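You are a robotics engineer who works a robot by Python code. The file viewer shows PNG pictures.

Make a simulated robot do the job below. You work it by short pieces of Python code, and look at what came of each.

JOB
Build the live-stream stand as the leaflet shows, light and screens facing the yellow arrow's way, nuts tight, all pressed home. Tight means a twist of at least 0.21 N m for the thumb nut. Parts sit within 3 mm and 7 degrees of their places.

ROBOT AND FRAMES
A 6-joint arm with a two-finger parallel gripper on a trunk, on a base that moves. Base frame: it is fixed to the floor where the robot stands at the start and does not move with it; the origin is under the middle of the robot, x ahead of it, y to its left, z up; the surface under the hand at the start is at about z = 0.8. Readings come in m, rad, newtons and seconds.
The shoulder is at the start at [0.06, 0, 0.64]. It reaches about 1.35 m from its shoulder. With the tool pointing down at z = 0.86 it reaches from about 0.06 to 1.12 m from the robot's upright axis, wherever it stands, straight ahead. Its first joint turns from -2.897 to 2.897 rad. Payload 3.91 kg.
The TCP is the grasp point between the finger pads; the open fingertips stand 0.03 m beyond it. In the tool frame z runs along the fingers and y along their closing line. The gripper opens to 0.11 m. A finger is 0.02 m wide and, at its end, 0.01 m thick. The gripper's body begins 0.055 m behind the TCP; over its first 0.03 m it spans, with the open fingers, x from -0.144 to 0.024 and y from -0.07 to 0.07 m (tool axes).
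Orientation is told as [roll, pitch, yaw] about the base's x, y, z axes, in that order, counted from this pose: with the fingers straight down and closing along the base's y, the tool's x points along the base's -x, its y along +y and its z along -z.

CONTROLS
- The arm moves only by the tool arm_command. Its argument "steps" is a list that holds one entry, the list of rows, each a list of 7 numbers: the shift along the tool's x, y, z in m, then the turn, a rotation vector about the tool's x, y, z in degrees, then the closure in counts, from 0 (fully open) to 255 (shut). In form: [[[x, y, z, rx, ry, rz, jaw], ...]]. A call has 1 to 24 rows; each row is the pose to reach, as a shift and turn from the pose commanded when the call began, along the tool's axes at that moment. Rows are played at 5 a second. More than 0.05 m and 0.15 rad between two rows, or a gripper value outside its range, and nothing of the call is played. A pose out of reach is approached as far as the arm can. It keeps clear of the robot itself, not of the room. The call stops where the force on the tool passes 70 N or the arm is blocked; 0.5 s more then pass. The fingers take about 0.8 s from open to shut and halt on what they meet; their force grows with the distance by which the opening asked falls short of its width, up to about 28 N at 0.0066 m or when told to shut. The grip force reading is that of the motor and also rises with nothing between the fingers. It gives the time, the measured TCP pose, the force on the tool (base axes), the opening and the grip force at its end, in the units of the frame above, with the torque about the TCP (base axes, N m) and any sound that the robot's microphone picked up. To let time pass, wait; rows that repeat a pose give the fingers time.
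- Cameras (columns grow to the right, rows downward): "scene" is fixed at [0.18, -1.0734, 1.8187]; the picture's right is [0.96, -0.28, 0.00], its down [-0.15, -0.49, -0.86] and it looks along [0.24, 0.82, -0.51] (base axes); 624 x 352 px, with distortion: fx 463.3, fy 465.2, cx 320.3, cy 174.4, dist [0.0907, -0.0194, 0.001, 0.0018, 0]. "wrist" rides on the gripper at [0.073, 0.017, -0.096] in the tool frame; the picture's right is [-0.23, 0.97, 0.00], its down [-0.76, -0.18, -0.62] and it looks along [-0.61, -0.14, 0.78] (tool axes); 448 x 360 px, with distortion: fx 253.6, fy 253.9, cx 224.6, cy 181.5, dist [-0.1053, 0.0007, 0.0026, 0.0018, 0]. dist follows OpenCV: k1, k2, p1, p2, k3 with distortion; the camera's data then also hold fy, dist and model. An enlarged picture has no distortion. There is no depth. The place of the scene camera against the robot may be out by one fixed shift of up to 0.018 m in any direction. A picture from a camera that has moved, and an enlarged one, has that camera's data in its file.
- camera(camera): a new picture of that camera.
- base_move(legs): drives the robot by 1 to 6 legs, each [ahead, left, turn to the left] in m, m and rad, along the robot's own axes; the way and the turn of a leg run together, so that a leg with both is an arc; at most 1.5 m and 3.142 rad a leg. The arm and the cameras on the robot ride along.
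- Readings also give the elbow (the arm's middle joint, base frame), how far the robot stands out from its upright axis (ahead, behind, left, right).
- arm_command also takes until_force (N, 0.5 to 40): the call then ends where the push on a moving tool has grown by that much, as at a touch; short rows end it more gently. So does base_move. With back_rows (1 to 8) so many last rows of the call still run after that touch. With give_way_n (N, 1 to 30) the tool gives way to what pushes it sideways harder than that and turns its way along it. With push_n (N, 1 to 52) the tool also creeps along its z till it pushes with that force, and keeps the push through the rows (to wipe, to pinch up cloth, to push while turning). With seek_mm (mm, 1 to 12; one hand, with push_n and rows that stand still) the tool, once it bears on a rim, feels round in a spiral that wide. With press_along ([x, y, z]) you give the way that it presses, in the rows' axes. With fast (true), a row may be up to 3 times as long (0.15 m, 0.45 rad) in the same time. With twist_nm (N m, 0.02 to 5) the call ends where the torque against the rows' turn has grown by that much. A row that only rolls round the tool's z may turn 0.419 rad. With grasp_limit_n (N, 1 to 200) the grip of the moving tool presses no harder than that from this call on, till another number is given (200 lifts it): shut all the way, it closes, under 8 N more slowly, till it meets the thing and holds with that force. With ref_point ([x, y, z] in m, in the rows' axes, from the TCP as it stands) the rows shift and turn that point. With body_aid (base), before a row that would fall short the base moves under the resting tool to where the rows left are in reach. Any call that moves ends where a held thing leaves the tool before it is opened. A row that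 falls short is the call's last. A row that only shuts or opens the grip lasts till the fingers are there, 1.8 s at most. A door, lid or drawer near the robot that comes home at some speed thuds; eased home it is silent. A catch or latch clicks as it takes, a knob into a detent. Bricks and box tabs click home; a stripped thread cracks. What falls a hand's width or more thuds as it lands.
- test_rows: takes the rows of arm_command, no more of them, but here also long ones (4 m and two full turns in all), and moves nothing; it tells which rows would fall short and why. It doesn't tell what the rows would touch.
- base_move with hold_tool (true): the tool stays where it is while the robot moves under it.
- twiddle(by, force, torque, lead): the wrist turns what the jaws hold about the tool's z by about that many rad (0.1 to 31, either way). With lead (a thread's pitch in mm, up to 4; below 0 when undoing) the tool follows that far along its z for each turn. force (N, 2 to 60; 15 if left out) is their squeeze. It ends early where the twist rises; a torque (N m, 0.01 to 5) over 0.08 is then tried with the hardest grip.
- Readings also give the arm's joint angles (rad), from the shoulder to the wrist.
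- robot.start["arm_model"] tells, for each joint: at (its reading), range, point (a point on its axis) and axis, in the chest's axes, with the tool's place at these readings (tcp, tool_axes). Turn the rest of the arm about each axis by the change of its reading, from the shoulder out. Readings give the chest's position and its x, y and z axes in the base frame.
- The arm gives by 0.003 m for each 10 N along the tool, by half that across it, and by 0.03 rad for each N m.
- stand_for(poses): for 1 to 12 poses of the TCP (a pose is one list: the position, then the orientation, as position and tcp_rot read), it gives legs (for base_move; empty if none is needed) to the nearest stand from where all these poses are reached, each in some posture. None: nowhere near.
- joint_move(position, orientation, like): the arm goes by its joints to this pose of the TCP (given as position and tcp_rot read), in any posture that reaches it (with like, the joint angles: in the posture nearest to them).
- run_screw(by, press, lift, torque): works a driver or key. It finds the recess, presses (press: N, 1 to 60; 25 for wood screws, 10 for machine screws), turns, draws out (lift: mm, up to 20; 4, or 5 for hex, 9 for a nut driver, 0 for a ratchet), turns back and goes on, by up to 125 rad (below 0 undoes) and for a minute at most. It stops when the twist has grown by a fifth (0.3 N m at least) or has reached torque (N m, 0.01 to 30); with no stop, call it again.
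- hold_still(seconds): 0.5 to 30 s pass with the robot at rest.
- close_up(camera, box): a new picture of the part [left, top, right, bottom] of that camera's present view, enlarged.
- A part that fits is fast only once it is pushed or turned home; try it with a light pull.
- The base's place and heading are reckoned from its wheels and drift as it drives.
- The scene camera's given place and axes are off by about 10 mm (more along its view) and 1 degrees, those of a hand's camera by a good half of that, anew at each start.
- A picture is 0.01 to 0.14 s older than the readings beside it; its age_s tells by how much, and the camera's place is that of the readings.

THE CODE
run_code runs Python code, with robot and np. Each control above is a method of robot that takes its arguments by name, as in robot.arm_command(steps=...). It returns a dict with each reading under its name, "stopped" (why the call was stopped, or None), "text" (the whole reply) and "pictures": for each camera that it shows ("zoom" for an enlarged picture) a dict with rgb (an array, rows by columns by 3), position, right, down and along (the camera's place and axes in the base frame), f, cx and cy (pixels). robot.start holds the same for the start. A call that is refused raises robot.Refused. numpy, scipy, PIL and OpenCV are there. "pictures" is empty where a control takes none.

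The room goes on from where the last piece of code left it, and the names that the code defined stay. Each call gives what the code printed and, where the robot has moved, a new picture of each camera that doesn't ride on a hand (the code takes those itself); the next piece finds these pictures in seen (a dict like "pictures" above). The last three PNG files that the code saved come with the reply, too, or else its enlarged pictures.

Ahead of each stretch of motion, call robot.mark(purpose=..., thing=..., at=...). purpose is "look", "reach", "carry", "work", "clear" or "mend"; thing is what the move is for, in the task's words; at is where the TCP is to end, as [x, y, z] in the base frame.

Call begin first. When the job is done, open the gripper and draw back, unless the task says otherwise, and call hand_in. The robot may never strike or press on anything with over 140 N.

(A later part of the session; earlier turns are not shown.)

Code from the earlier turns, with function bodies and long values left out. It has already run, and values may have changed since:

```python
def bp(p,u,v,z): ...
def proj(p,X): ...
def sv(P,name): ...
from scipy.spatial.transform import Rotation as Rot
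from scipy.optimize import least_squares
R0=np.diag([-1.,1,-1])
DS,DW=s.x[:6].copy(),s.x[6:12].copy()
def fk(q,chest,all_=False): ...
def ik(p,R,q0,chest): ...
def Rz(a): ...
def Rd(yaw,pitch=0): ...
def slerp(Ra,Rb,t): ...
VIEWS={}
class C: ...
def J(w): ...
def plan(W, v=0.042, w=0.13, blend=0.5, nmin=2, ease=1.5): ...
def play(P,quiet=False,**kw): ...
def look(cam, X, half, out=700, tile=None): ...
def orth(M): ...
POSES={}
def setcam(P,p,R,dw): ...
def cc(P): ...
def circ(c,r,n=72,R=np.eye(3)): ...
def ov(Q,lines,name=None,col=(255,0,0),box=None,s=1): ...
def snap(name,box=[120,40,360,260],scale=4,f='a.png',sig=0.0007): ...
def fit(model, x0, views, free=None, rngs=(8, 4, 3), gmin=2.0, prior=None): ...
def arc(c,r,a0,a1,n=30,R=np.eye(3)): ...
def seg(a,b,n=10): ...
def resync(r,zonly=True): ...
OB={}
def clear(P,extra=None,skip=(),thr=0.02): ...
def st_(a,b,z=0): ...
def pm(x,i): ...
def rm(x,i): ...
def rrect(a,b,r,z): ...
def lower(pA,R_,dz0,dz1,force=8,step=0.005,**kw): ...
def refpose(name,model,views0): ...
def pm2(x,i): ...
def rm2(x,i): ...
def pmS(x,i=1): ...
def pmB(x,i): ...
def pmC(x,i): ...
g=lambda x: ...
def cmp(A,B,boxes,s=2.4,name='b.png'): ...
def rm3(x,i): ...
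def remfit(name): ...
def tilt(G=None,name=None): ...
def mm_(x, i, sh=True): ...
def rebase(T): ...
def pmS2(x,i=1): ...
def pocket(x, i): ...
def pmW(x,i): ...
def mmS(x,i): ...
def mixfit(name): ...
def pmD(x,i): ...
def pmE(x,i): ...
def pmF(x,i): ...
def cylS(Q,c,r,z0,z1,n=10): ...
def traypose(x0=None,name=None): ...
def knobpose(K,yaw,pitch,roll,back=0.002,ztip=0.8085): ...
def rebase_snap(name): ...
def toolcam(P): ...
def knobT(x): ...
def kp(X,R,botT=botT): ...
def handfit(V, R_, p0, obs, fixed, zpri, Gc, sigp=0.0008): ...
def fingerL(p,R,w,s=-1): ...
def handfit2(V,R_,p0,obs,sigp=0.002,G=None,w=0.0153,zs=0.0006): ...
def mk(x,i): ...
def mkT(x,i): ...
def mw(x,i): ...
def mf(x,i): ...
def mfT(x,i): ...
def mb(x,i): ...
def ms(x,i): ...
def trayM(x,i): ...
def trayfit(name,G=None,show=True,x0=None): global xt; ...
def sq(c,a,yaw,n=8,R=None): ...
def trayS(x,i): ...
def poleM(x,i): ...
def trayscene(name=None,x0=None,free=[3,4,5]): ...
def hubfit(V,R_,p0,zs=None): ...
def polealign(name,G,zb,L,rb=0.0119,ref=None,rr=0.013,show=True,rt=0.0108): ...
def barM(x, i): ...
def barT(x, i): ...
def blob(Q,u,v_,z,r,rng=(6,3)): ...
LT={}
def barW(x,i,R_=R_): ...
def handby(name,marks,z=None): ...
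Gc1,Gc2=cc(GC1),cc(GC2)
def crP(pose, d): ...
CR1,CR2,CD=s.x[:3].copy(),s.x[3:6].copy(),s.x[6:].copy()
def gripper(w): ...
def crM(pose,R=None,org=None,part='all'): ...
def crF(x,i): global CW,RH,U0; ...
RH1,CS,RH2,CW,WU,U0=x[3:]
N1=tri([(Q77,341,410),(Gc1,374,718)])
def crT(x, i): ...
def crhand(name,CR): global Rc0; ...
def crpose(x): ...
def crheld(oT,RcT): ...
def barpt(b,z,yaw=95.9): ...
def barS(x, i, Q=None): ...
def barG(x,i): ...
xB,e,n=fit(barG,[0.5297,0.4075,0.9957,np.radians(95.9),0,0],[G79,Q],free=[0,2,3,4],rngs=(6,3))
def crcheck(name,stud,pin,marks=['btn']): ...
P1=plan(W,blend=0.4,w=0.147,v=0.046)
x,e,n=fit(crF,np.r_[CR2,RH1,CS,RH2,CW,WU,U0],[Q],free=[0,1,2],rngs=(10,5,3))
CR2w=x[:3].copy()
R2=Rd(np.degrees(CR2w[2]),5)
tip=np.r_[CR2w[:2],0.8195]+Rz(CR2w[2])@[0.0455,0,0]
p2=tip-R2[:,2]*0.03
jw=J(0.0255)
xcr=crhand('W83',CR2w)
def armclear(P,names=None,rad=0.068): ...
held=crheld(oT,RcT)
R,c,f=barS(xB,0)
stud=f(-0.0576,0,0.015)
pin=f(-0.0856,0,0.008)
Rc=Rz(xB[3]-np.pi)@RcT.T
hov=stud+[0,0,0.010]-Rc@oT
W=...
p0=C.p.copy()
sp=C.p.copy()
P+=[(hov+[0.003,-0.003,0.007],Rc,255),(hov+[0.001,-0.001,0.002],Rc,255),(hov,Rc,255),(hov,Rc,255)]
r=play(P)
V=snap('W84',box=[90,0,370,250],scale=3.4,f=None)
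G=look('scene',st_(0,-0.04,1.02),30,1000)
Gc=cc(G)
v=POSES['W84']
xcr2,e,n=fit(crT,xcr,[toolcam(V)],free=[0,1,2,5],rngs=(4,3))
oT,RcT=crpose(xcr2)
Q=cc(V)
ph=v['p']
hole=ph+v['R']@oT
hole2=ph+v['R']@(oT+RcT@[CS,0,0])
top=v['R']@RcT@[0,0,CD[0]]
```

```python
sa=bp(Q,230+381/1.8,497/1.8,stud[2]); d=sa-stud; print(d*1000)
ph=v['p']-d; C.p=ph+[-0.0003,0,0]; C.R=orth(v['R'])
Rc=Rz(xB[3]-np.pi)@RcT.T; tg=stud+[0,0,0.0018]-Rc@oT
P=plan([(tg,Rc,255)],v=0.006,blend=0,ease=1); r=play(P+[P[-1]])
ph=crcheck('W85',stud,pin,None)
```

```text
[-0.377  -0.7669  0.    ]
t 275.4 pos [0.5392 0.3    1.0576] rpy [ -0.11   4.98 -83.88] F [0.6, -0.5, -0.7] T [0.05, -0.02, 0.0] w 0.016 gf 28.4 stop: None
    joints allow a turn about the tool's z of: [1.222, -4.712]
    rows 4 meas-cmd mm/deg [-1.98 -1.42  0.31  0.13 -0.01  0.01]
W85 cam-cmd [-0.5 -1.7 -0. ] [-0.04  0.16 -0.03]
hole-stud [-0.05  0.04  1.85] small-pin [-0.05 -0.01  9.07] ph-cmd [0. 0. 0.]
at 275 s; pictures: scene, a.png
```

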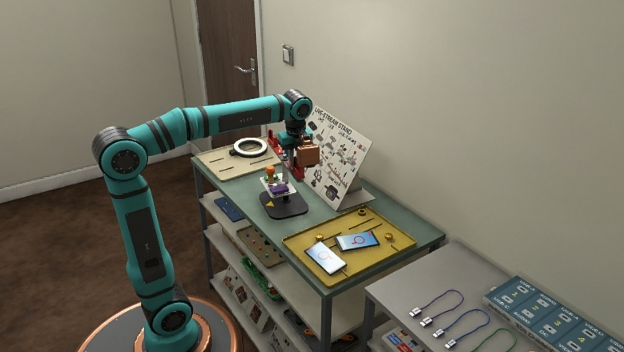

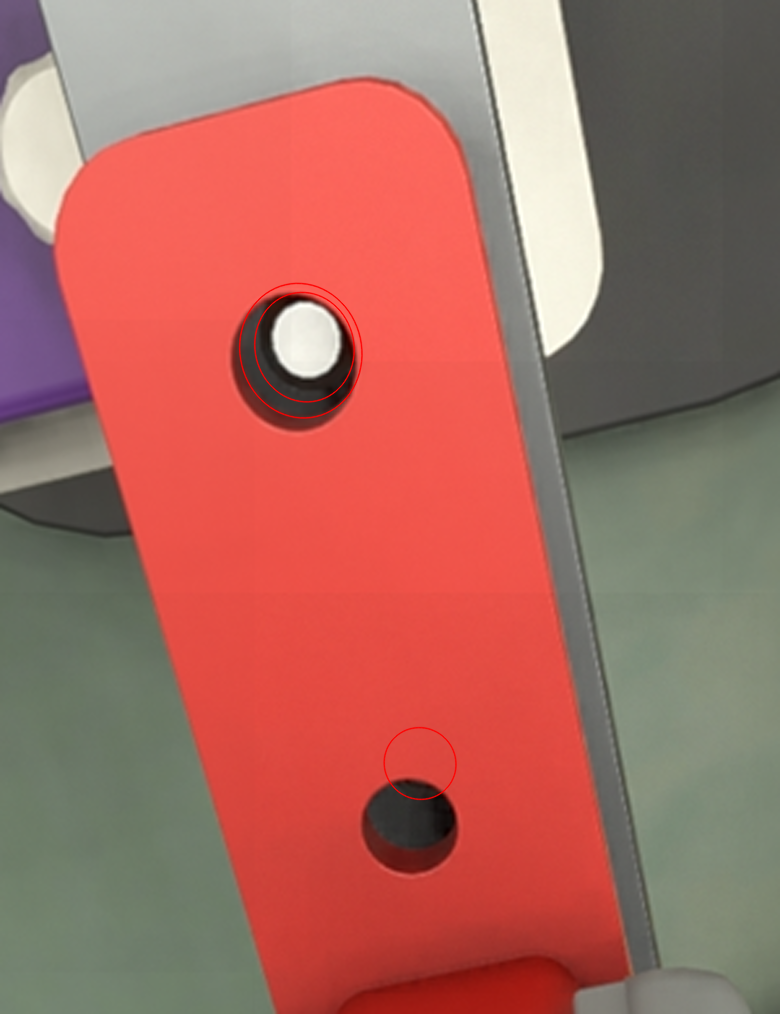

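```python
p0=C.p.copy()
r=play([(p0+[0.0001,0.0004,-d],Rc,255) for d in [0.0015,0.003,0.005,0.007,0.0085,0.010,0.012,0.014,0.0152,0.016,0.0167,0.0173,0.018,0.0187]],until_force=2.5)
if r['stopped']: print(resync(r,True),'dz',p0[2]-C.p[2])
V=snap('W86',box=[90,0,370,250],scale=3.4,f='a.png'); G=look('scene',st_(0,-0.04,1.02),30,1000); Gc=cc(G)
ov(Gc,barG(xB,0),'b.png')
```

```text
t 277.9 pos [0.5415 0.3014 1.0422] rpy [  0.     5.04 -83.88] F [1.5, -0.2, -0.3] T [0.1, -0.02, -0.04] w 0.016 gf 28.4 stop: stopped in row 10: the force on the tool changed by as much as was asked; the commanded pose now lies on the row's line, as far along as the tool got
    joints allow a turn about the tool's z of: [1.222, -4.712] | stopped in row 10: the force on the tool changed by as much as was asked; the commanded pose now lies on the row's line, as far along as the tool got
    rows 14 meas-cmd mm/deg [ 0.22 -0.42  3.61  0.2  -0.12 -0.  ]
[0.5412 0.3013 1.0423] dz 0.014884665514998785
W86 cam-cmd [-0.5 -0.6  0. ] [ 0.07  0.08 -0.15]
at 278 s; pictures: scene, a.png, b.png
```

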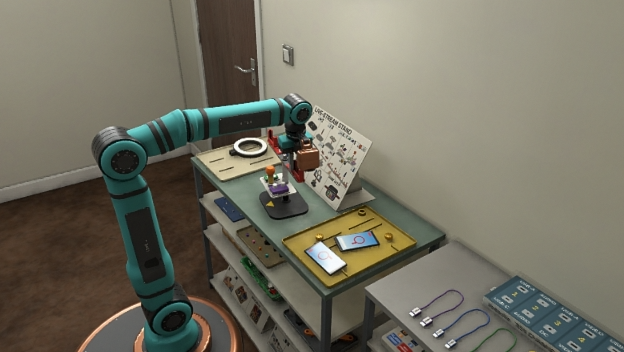

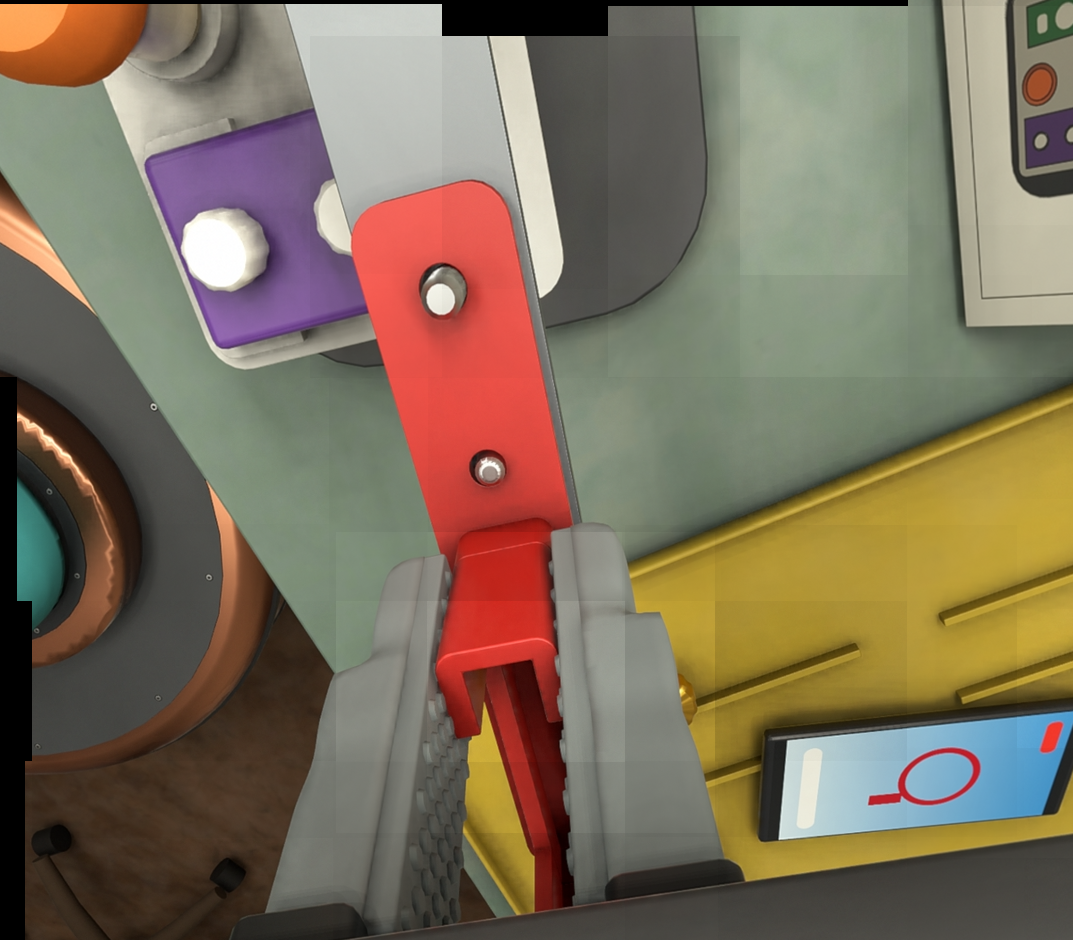

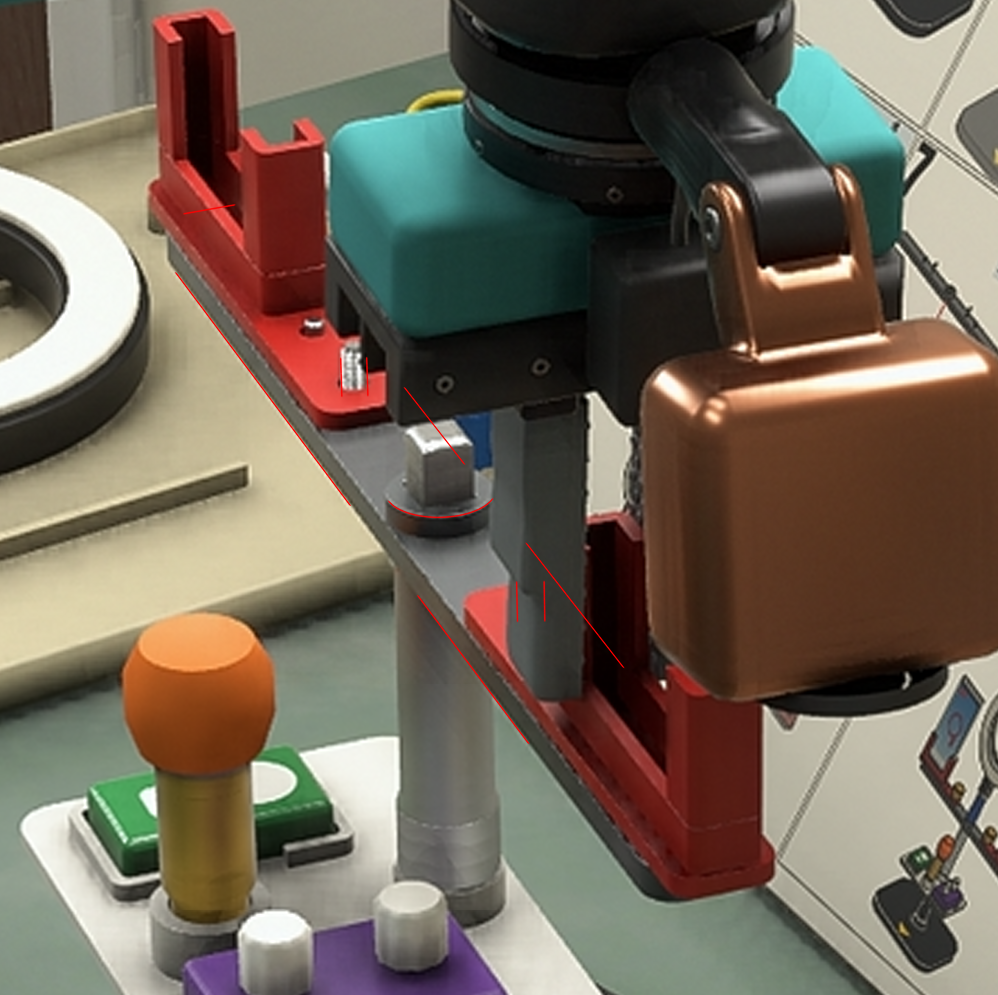

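```python
resync(r,False)
OB['crR']=(barpt(-0.0576-0.0785,1.02),Rz(np.radians(96)),np.array([0.041,0.0085,0.0235]))
robot.mark(purpose='clear',thing='cradle',at=(C.p+[0,0,0.045]).tolist())
r=play([(C.p,C.R,J(0.028))])
RN=Rd(10); pN=np.array([N1[0],N1[1],0.8405]); hov=pN+[0,0,0.028]; jw=J(0.04)
W=[(C.p+[0,0,0.05],None,J(0.028)),([0.59,0.20,1.095],Rd(-35),J(0.034)),([0.605,0.125,1.02],RN,jw),(hov+[0.004,-0.004,0.025],RN,jw)]
P=plan(W,blend=0.4,w=0.145)+[(hov+[0.001,-0.001,0.010],RN,jw),(hov+[0,0,0.003],RN,jw),(hov,RN,jw),(hov,RN,jw)]; clear(P+[(pN,RN,jw)],thr=0.035); armclear(P+[(pN,RN,jw)])
```

```text
t 278.5 pos [0.5413 0.3011 1.042 ] rpy [ -0.11   5.04 -83.88] F [-0.1, 0.6, 0.2] T [0.0, -0.01, 0.03] w 0.0282 gf 0.2 stop: None
    mean force: [0.1, 0.26, 0.07] | joints allow a turn about the tool's z of: [1.222, -4.712]
    rows 1 meas-cmd mm/deg [ 0.37 -0.21 -0.4   0.19 -0.01  0.01]
rows 23 clear: {'body-crR': (34, 18), 'wrist-crR': (25, 19), 'fingers-table': (6, 22), 'fingers-bar': (29, 0), 'fingers-crR': (5, 0)}
   end q [ 0.   -0.05  2.05 -0.    1.14 -0.18] max step 0.17 err 0.0000 margin 0.39
arm: {'bar': (46, 22), 'crR': (19, 22)}
at 279 s; pictures: scene
```

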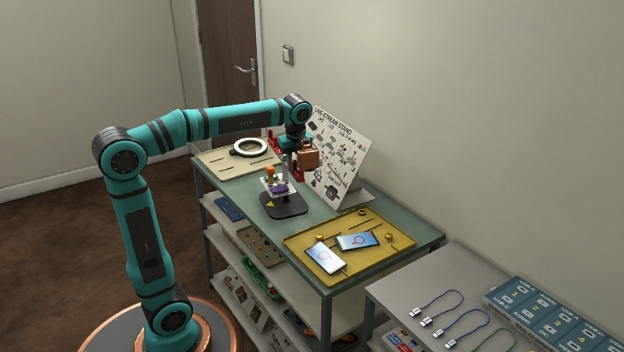

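```python
robot.mark(purpose='reach',thing='thumb nut',at=pN.tolist())
r=play(P)
V=snap('W87',box=[110,60,350,260],scale=4,f=None); Q=cc(V); v=POSES['W87']
def nutM(x,i): return [circ([x[0],x[1],x[2]],x[3],48)]
ov(Q,[circ([N1[0],N1[1],0.818],0.0135),circ([N1[0],N1[1],0.809],0.0135),circ(N1,0.001)],'a.png')
ov(Gc1,[circ([N1[0],N1[1],0.818],0.0135),circ([N1[0],N1[1],0.809],0.0135),circ(N1,0.001)],'b.png',box=[220,600,520,900],s=3)
```

```text
t 283.5 pos [0.5856 0.1455 0.8666] rpy [ 0.34  0.11 10.03] F [-0.1, 0.1, 0.9] T [0.0, 0.02, 0.02] w 0.0401 gf 0.0 stop: None
    joints allow a turn about the tool's z of: [3.142, -2.793]
    rows 22 meas-cmd mm/deg [ 0.89 -0.39 -1.9   0.32  0.17  0.03]
W87 cam-cmd [ 0.6 -0.5 -0.5] [0.19 0.18 0.01]
at 284 s; pictures: scene, a.png, b.png
```

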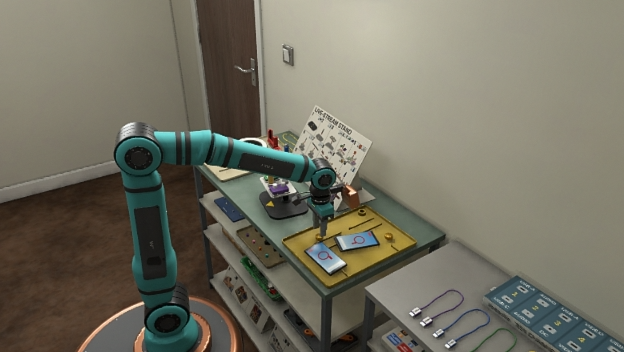

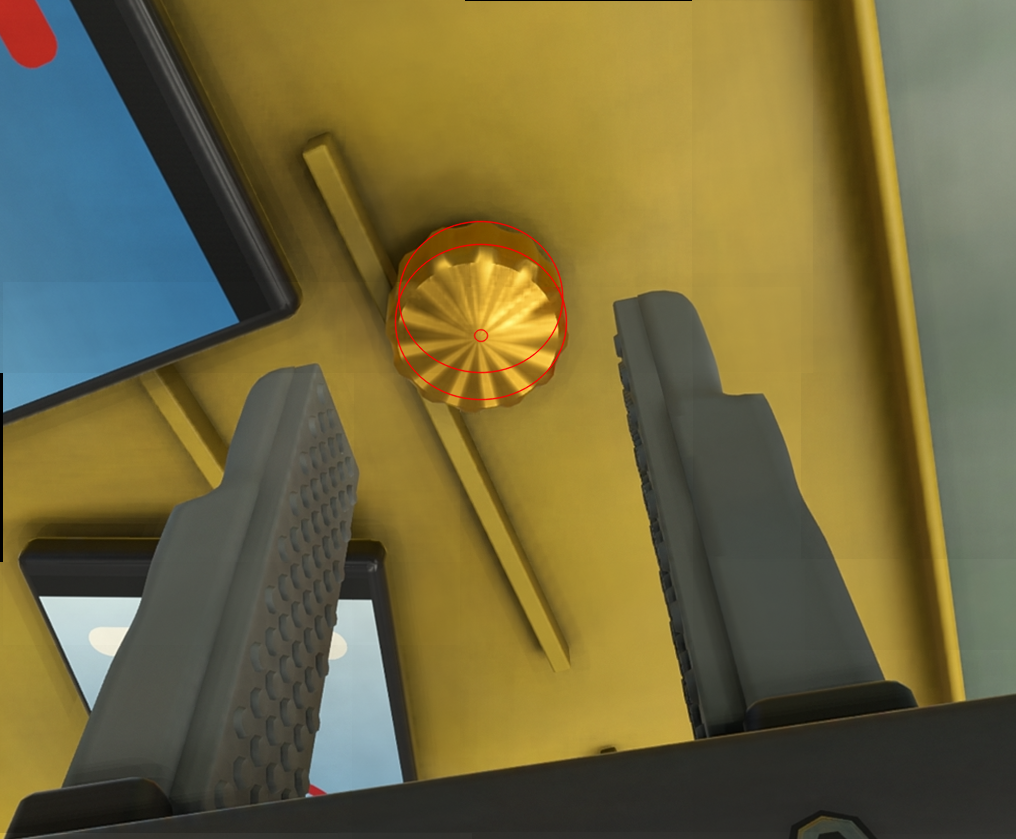

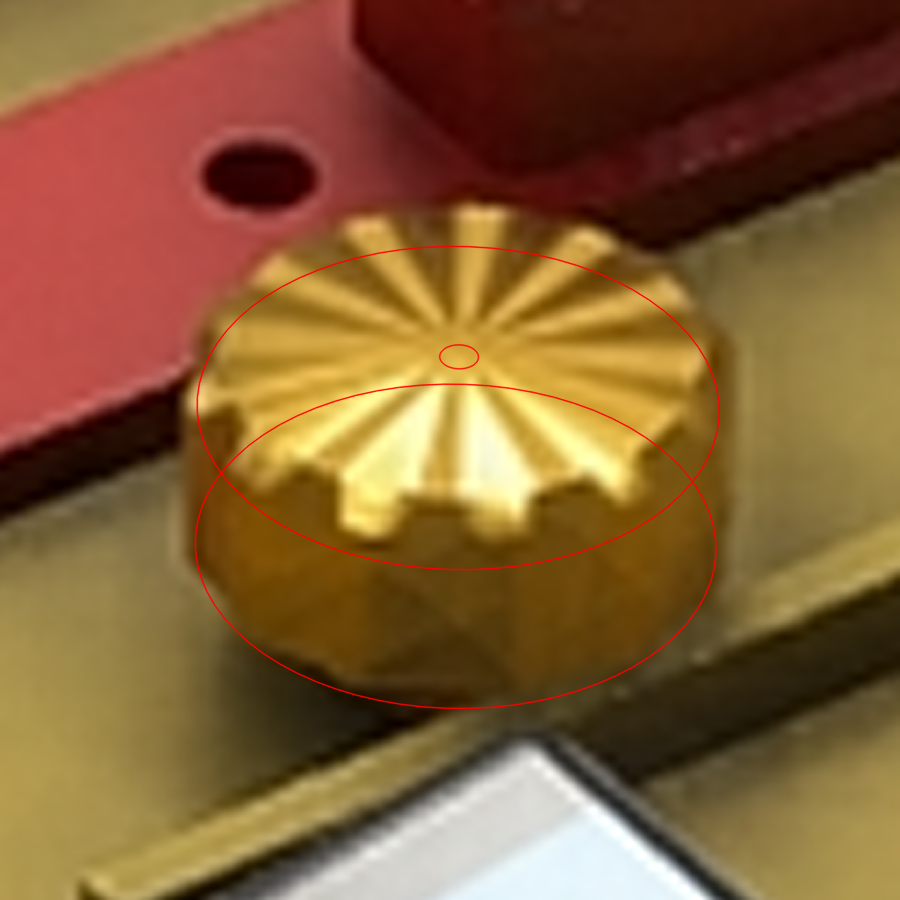

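```python
nc=bp(Q,478,335,0.821); print('nut',nc,'hand',v['p'])
for u,w_ in [(300,300),(290,314),(200,350),(250,220)]:
    X=bp(Q,u,w_,0.8145); print(np.round(X,4),np.round(Rz(np.radians(-10))@(X-nc)*1000,1))
```

```text
nut [0.5848 0.1455 0.821 ] hand [0.5855 0.1454 0.8673]
[0.5805 0.1174 0.8145] [ -9.1 -26.9  -6.5]
[0.5828 0.1154 0.8145] [ -7.2 -29.3  -6.5]
[0.5884 0.0996 0.8145] [ -4.4 -45.9  -6.5]
[0.5671 0.112  0.8145] [-23.3 -29.9  -6.5]
at 284 s; pictures: none, as the robot has not moved
```

```python
C.p=v['p'].copy(); C.R=orth(C.R+v['R']); RN=Rd(30); pN=np.array([nc[0],nc[1],0.8408]); jw=J(0.036); Ra=C.R.copy()
P=[(pN+[0,0,z],slerp(Ra,RN,t),jw) for z,t in ((0.024,0.2),(0.020,0.55),(0.015,0.85),(0.009,1),(0.004,1),(0.001,1),(0,1),(0,1))]
clear(P,thr=0.03); r=play(P,until_force=4)
V=snap('W88',box=[110,60,350,260],scale=4,f=None); Q=cc(V); v=POSES['W88']
Qt=toolcam(V); ov(Qt,[circ([0,0,0.0198],0.0128),circ([0,0,0.0198],0.001)],'a.png',box=[300,250,700,600],s=2.5); print(v['p'])
```

```text
rows 8 clear: {'wrist-crR': (24, 1), 'fingers-table': (7, 6)}
   end q [ 0.   -0.05  2.05 -0.    1.14 -0.53] max step 0.12 err 0.0000 margin 0.51
t 285.4 pos [0.584  0.1457 0.8427] rpy [ 0.23  0.11 30.08] F [0.0, -0.5, 0.3] T [-0.02, 0.04, -0.05] w 0.0363 gf 0.1 stop: None
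    joints allow a turn about the tool's z of: [3.491, -2.443]
    rows 8 meas-cmd mm/deg [-0.79  0.21  1.9   0.14  0.21  0.08]
W88 cam-cmd [-0.2  1.3  1.8] [0.05 0.11 0.1 ]
[0.5843 0.1462 0.8426]
at 285 s; pictures: scene, a.png
```

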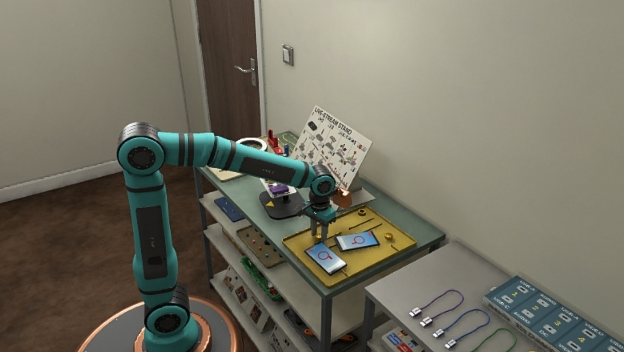

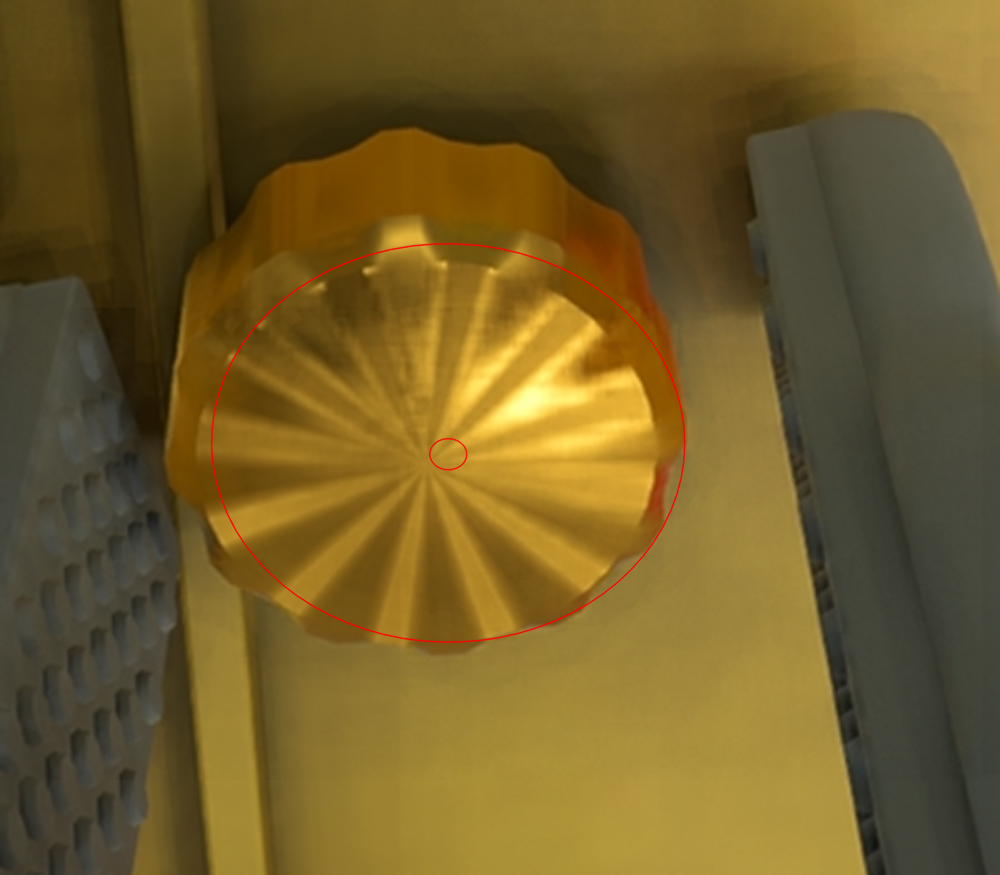

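```python
nT=bp(Qt,300+424/2.5,250+458/2.5,v['p'][2]-0.821); print(nT)
p1=C.p+C.R@[nT[0]*0.8,(nT[1]+0.0003)*0.8,0.0016]
r=play([(p1,C.R,jw),(p1,C.R,255)])
V=snap('W89',box=[110,60,350,260],scale=4,f=None); v=POSES['W89']; print(v['p'])
Qt=toolcam(V); zt=v['p'][2]-0.821; ov(Qt,[circ([0,0,zt],0.0128),circ([0,0,zt],0.001)],'a.png',box=[300,250,700,600],s=2.5); print(zt)
```

```text
[-0.0012 -0.0016  0.0216]
t 286.0 pos [0.5849 0.1456 0.8405] rpy [ 0.   -0.17 30.08] F [-1.8, 1.6, 3.0] T [0.05, 0.04, -0.02] w 0.0268 gf 27.6 stop: None
    joints allow a turn about the tool's z of: [3.491, -2.443]
    rows 2 meas-cmd mm/deg [-1.23  0.53  1.3   0.09 -0.15  0.08]
W89 cam-cmd [-0.8  1.7  1.9] [ 0.02 -0.21 -0.  ]
[0.5851 0.1462 0.8408]
0.019786307105902345
at 286 s; pictures: scene, a.png
```

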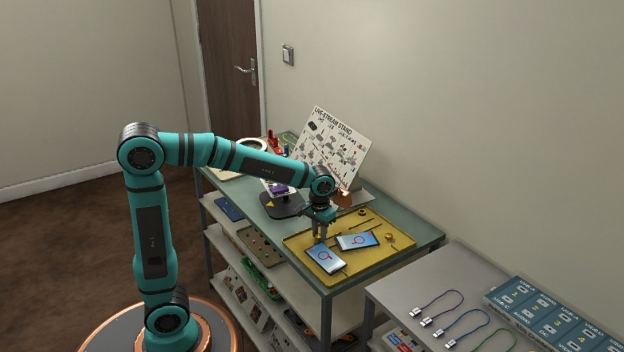

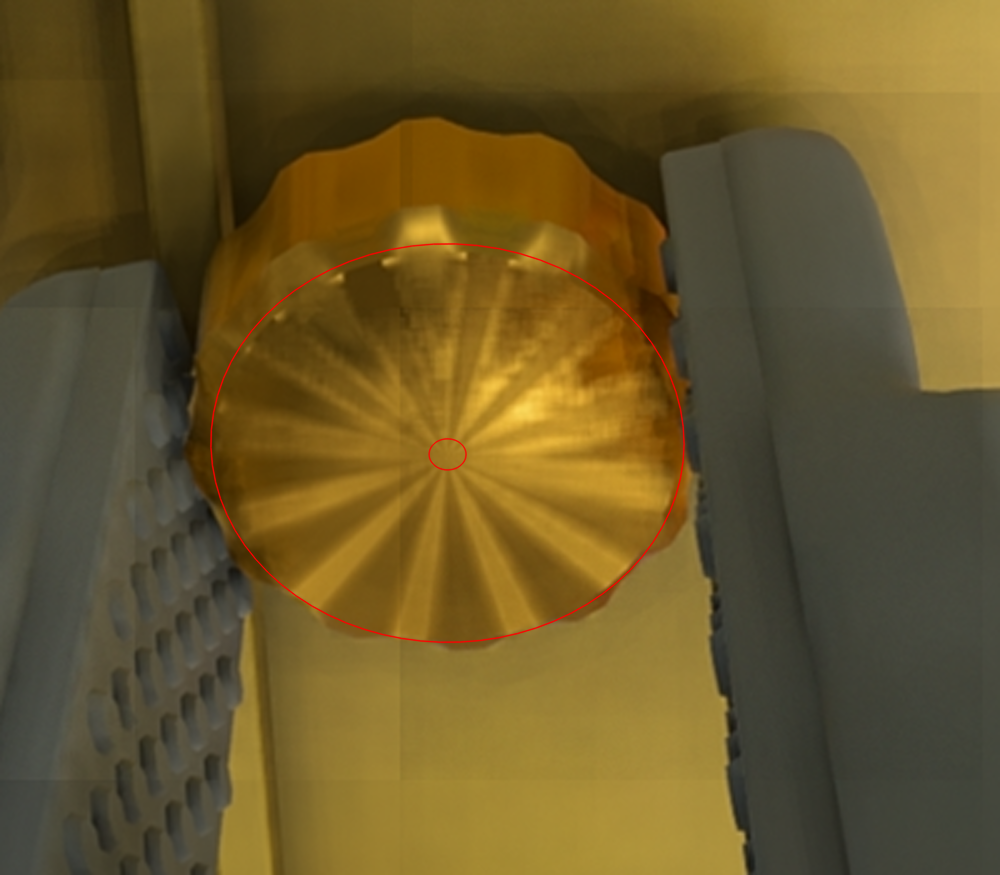

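```python
nB=np.array([0.0001,-0.0002,0.0368]); held=np.vstack([circ([0,0,z],0.0143,12) for z in (0.02,0.032)]+[circ([0,0,0.0368],0.007,8)])
STR=barpt(-0.0576,1.0109,96.05); STL=barpt(0.0576,1.0112,96.05); print(STR,STL)
Rn=Rd(96); hov=kp(STR+[0,0,0.008],Rn,nB)
p0=C.p.copy(); P=[(p0+[0,0,0.004],C.R,255),(p0+[0,0,0.013],C.R,255)]
C.p=p0+[0,0,0.013]
W=[(p0+[0.006,-0.008,0.05],None,255),([0.605,0.125,1.03],None,255),([0.60,0.21,1.10],Rd(55),255),([0.55,0.345,1.095],Rn,255),(hov+[0.002,0,0.018],Rn,255)]
P+=plan(W,blend=0.4,v=0.045,w=0.145); C.p=p0
P+=[(hov+[0.0005,0,0.008],Rn,255),(hov+[0,0,0.002],Rn,255),(hov,Rn,255),(hov,Rn,255)]
clear(P,extra={'w':0.028,'held':held},thr=0.03); armclear(P)
```

```text
[0.5358 0.3502 1.0109] [0.5236 0.4648 1.0112]
rows 21 clear: {'wrist-crR': (26, 0), 'fingers-table': (9, 0), 'fingers-bar': (30, 19), 'fingers-studs': (18, 19), 'fingers-crR': (22, 14), 'held-table': (2, 0), 'held-bar': (23, 19), 'held-studs': (8, 19), 'held-crR': (18, 14)}
   end q [-0.4  -0.12  1.72 -0.    1.54 -1.28] max step 0.09 err 0.0000 margin 0.39
arm: {'bar': (48, 0), 'crR': (20, 0)}
at 286 s; pictures: none, as the robot has not moved
```

```python
robot.mark(purpose='carry',thing='thumb nut',at=kp(STR,Rn,nB).tolist())
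r=play(P)
V=snap('W90',box=[90,0,370,250],scale=3.4,f='a.png'); G=look('scene',STR+[0,0,0.005],16,1000); sv(G,'b.png')
```

```text
t 290.7 pos [0.534  0.3515 1.0563] rpy [-0.06  0.23 96.03] F [0.3, 0.1, -1.1] T [0.0, 0.03, -0.01] w 0.0268 gf 28.1 stop: None
    joints allow a turn about the tool's z of: [4.189, -1.571]
    rows 21 meas-cmd mm/deg [-1.56  1.2   0.6  -0.22 -0.08  0.03]
W90 cam-cmd [-0.7  0.7  0.9] [-0.37 -0.06 -0.05]
at 291 s; pictures: scene, a.png, b.png
```

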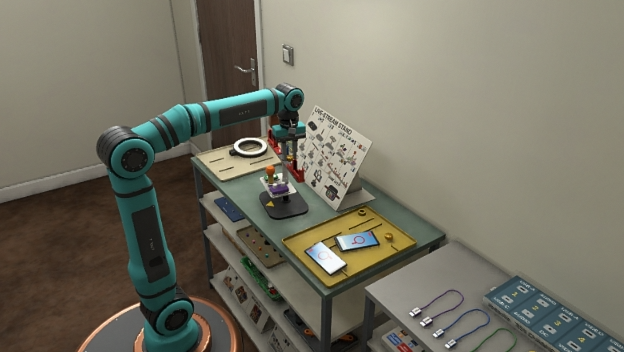

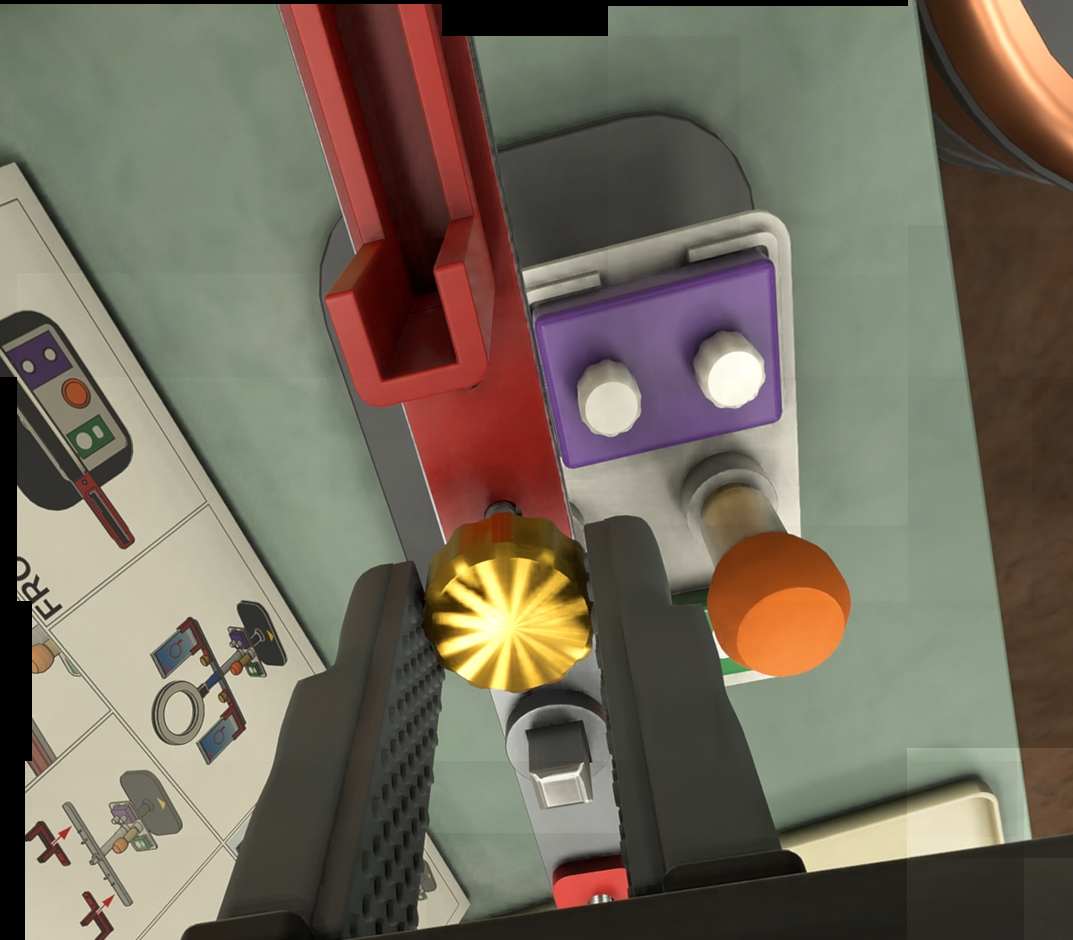

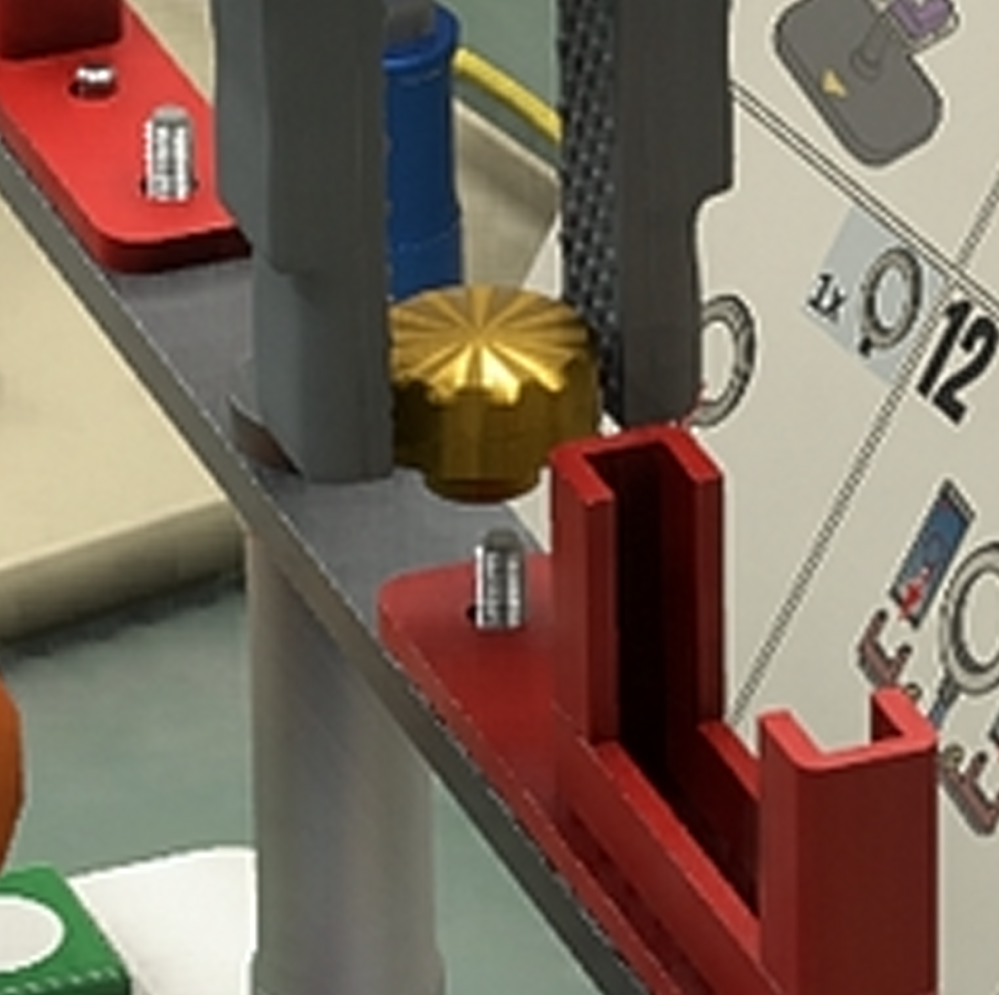

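```python
G90=cc(G); V90=VIEWS['W90']; v=POSES['W90']; R_=v['R']
Q0=setcam(V90,v['p'],R_,DW); HB=np.array([0.5298,0.4075,1.0017])
def cen(Q,X,r,a0,a1,rng=(10,5,3)):
    x,e,n=fit(lambda x,i:[arc([x[0],x[1],X[2]],r,a0,a1)],X[:2],[Q],rngs=rng); return proj(Q,np.r_[x,X[2]])[0],x-X[:2],e
u_f=cen(Q0,LT['foam'][0],0.01315,0,360); u_h=cen(Q0,HB,0.0124,-80,30); print(u_f,u_h)
sb=STR-[0,0,0.0095]; u_s=cen(Q0,sb,0.003,-150,-20,(8,4)); print(u_s)
def f(x):
    Q=setcam(V90,x,R_,DW); return np.r_[(x-v['p'])/0.001,(proj(Q,LT['foam'][0])[0]-u_f[0])/1.5,(proj(Q,HB)[0]-u_h[0])/1.5,(proj(G90,x+R_@[0.0001,-0.0002,0.0198])[0]-[480,335])/2]
s=least_squares(f,v['p'],x_scale=0.001); ph=s.x; print(np.round(s.fun,1),ph,C.p)
print('stud top in scene',proj(G90,STR),'nut-stud',(ph+R_@nB-STR)*1000)
Q=setcam(V90,ph,R_,DW); ov(Q,[circ(sb,0.003),circ(HB,0.0124),circ(LT['foam'][0],0.01315),circ(ph+R_@[0.0001,-0.0002,0.0198],0.001)],'a.png',box=[400,450,900,850],s=2)
ov(G90,[circ(STR,0.002),circ(sb,0.003),circ(ph+R_@nB,0.007),circ(ph+R_@[0.0001,-0.0002,0.0198],0.0128)],'b.png',box=[330,250,700,680],s=2)
```

```text
(array([790.0499, 633.1398]), array([ 0.0007, -0.0004]), 0.3971363854523434) (array([559.7677, 745.2964]), array([ 0.0005, -0.0003]), 0.2459742568886427)
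(array([502.1626, 517.2591]), array([ 0.0003, -0.0011]), 0.6759515598318668)
[-0.5  0.1  0.3  0.1  0.1 -0.1 -0.2  0.1  0.1] [0.5339 0.3514 1.0568] [0.5356 0.3503 1.0557]
stud top in scene [[500.2919 534.3394]] nut-stud [-1.6435  0.9185  9.0539]
at 291 s; pictures: a.png, b.png
```

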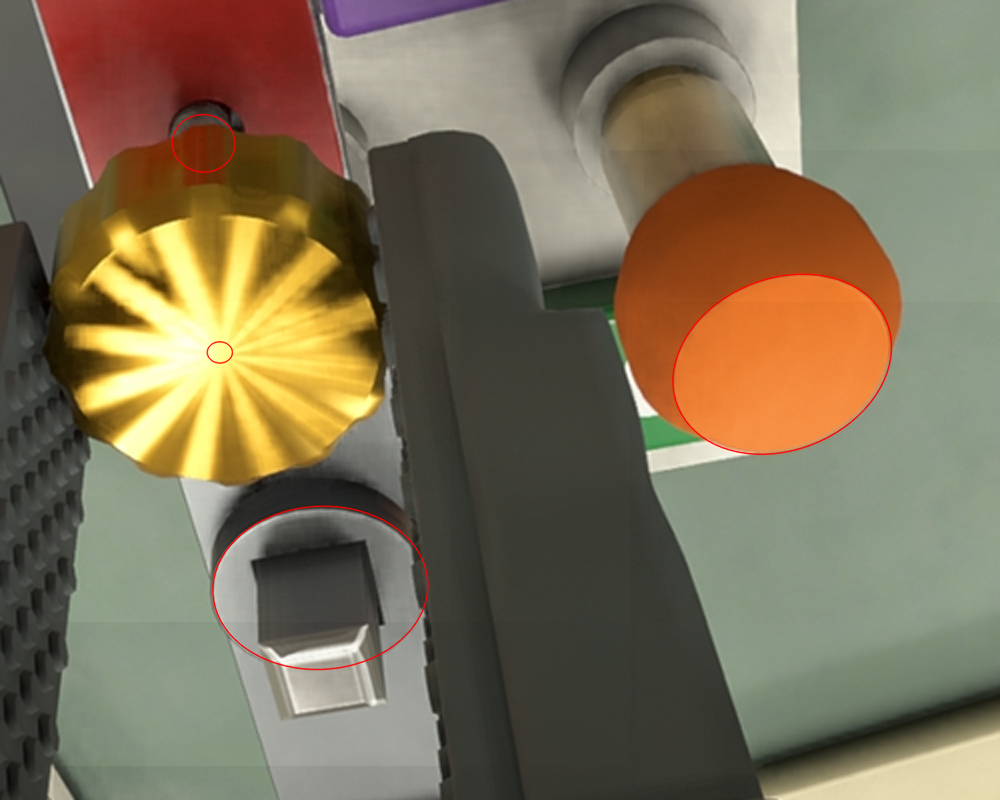

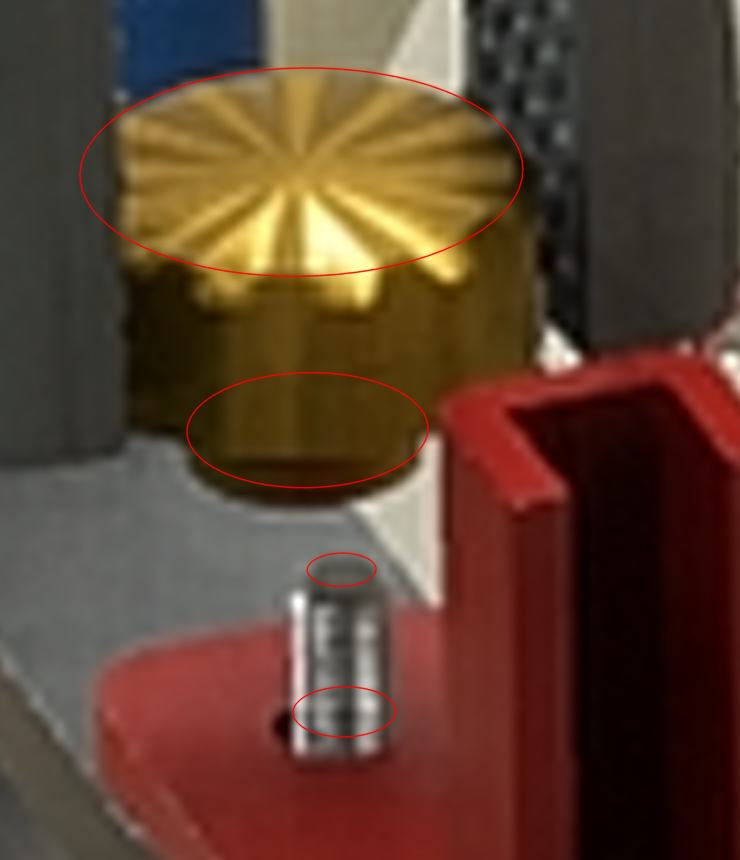

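```python
nB=np.array([0.0001,-0.0002,0.0379]); STR=STR+[0,-0.0002,0]
C.p=ph+[0.0004,-0.0003,0]; C.R=orth(C.R+R_)
tg=kp(STR+[0,0,0.0015],Rn,nB); P=plan([(tg,Rn,255)],v=0.006,blend=0,ease=1); r=play(P+[P[-1]])
def nutcheck(name,ST,marks=((LT['foam'][0],0.01315,0,360),(HB,0.0124,-80,30))):
    V=snap(name,box=[90,0,370,250],scale=3.4,f=None); v=POSES[name]; p0=np.array([v['p'][0],v['p'][1],(C.p[2]+v['p'][2])/2]); Q0=setcam(V,p0,v['R'],DW)
    U=[(m[0],cen(Q0,*m)[0]) for m in marks]
    s=least_squares(lambda x:np.r_[(x-p0)/[0.002,0.002,0.0006],np.concatenate([(proj(setcam(V,x,v['R'],DW),X)[0]-u)/1.5 for X,u in U])],p0,x_scale=0.001); ph=s.x
    print(np.round(s.fun,1),ph,'ph-cmd',np.round((ph-C.p)*1000,2),'nut-stud',np.round((ph+v['R']@nB-ST)*1000,2))
    G=cc(look('scene',ST+[0,0,0.005],16,1000)); ov(G,[circ(ST,0.002),circ(ph+v['R']@nB,0.007),circ(ph+v['R']@[0.0001,-0.0002,0.0198],0.0128)],'b.png',box=[300,280,700,720],s=2)
    ov(setcam(V,ph,v['R'],DW),[circ(m[0],m[1]) for m in marks],'a.png'); return ph
ph=nutcheck('W91',STR)
```

```text
t 291.7 pos [0.534  0.3509 1.0504] rpy [-0.06 -0.11 95.97] F [0.6, 0.1, 0.5] T [-0.01, -0.02, -0.01] w 0.0268 gf 28.2 stop: None
    joints allow a turn about the tool's z of: [4.189, -1.571]
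    rows 4 meas-cmd mm/deg [-1.56  0.8   0.1   0.12 -0.05 -0.03]
W91 cam-cmd [-0.6  0.5 -1. ] [ 0.1  -0.17 -0.1 ]
[-0.1 -0.1 -0.1 -0.   0.1  0.  -0.1] [0.5344 0.3506 1.05  ] ph-cmd [-1.17  0.5  -0.28] nut-stud [-1.1   0.57  1.22]
at 292 s; pictures: scene, b.png, a.png
```

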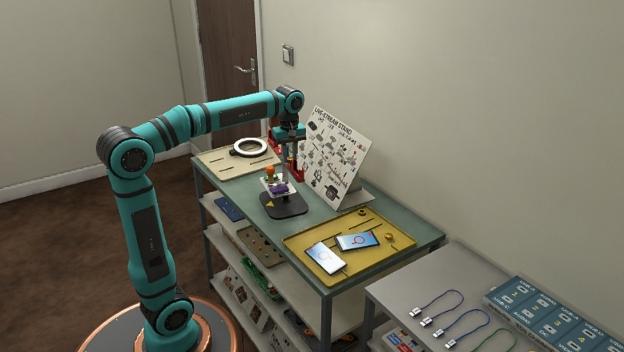

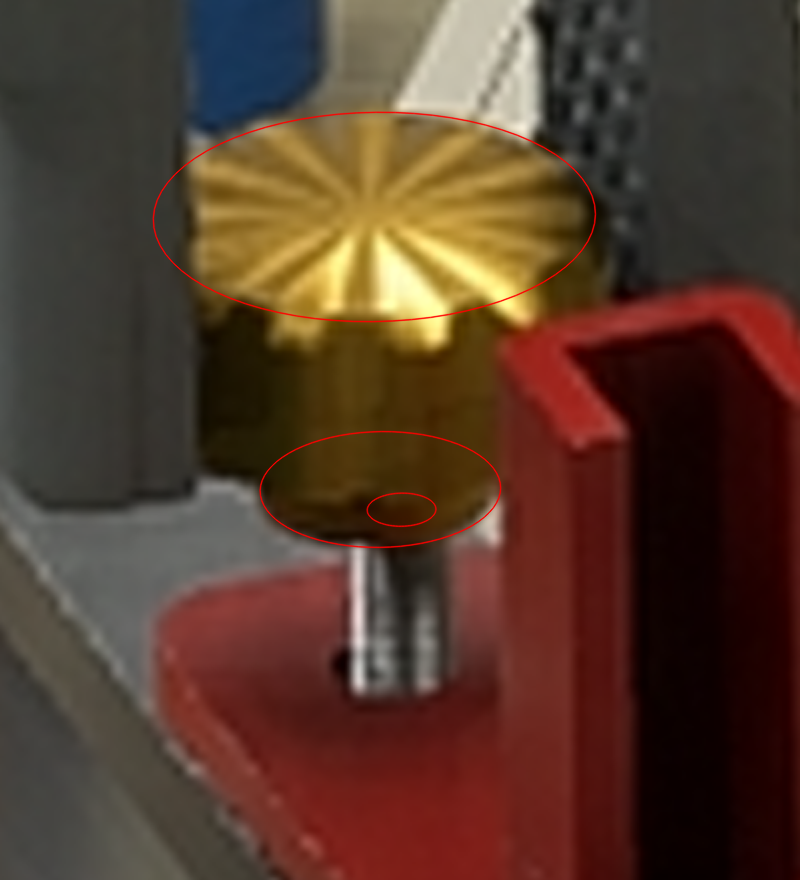

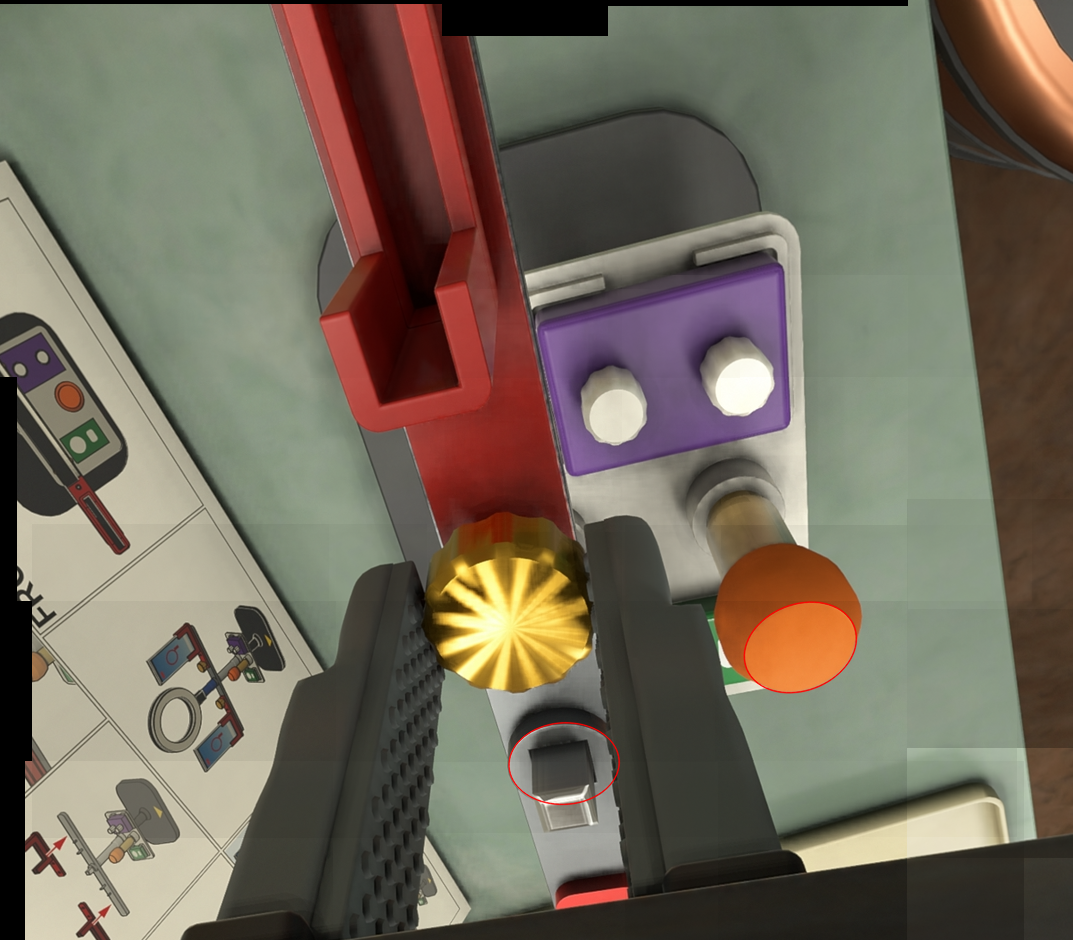

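```python
C.p=ph.copy(); p0=kp(STR+[0.0001,0,0.0012],Rn,nB)
r=play([(p0,Rn,255)]+[(p0-[0,0,d],Rn,255) for d in np.arange(0.0005,0.0066,0.0006)],until_force=1.6)
if r['stopped']: print(resync(r,True),'dz',p0[2]-C.p[2])
ph=nutcheck('W92',STR)
```

```text
t 294.9 pos [0.5366 0.3497 1.0426] rpy [ 0.06 -0.23 96.03] F [-3.0, 1.4, -0.1] T [0.06, 0.11, 0.02] w 0.0268 gf 27.9 stop: stopped in row 12: the force on the tool changed by as much as was asked; the commanded pose now lies on the row's line, as far along as the tool got
    joints allow a turn about the tool's z of: [4.189, -1.571] | stopped in row 12: the force on the tool changed by as much as was asked; the commanded pose now lies on the row's line, as far along as the tool got
    rows 12 meas-cmd mm/deg [ 0.94 -0.4  -0.9   0.22  0.08  0.03]
[0.5365 0.3496 1.0427] dz 0.007294603584072856
W92 cam-cmd [ 0.7 -0.7  0. ] [ 0.19 -0.    0.01]
[-0.2  0.2  0.1  0.1 -0.  -0.1  0.1] [0.5361 0.3499 1.0428] ph-cmd [ 0.44 -0.18  0.07] nut-stud [ 0.51 -0.04 -6.03]
at 295 s; pictures: scene, b.png, a.png
```

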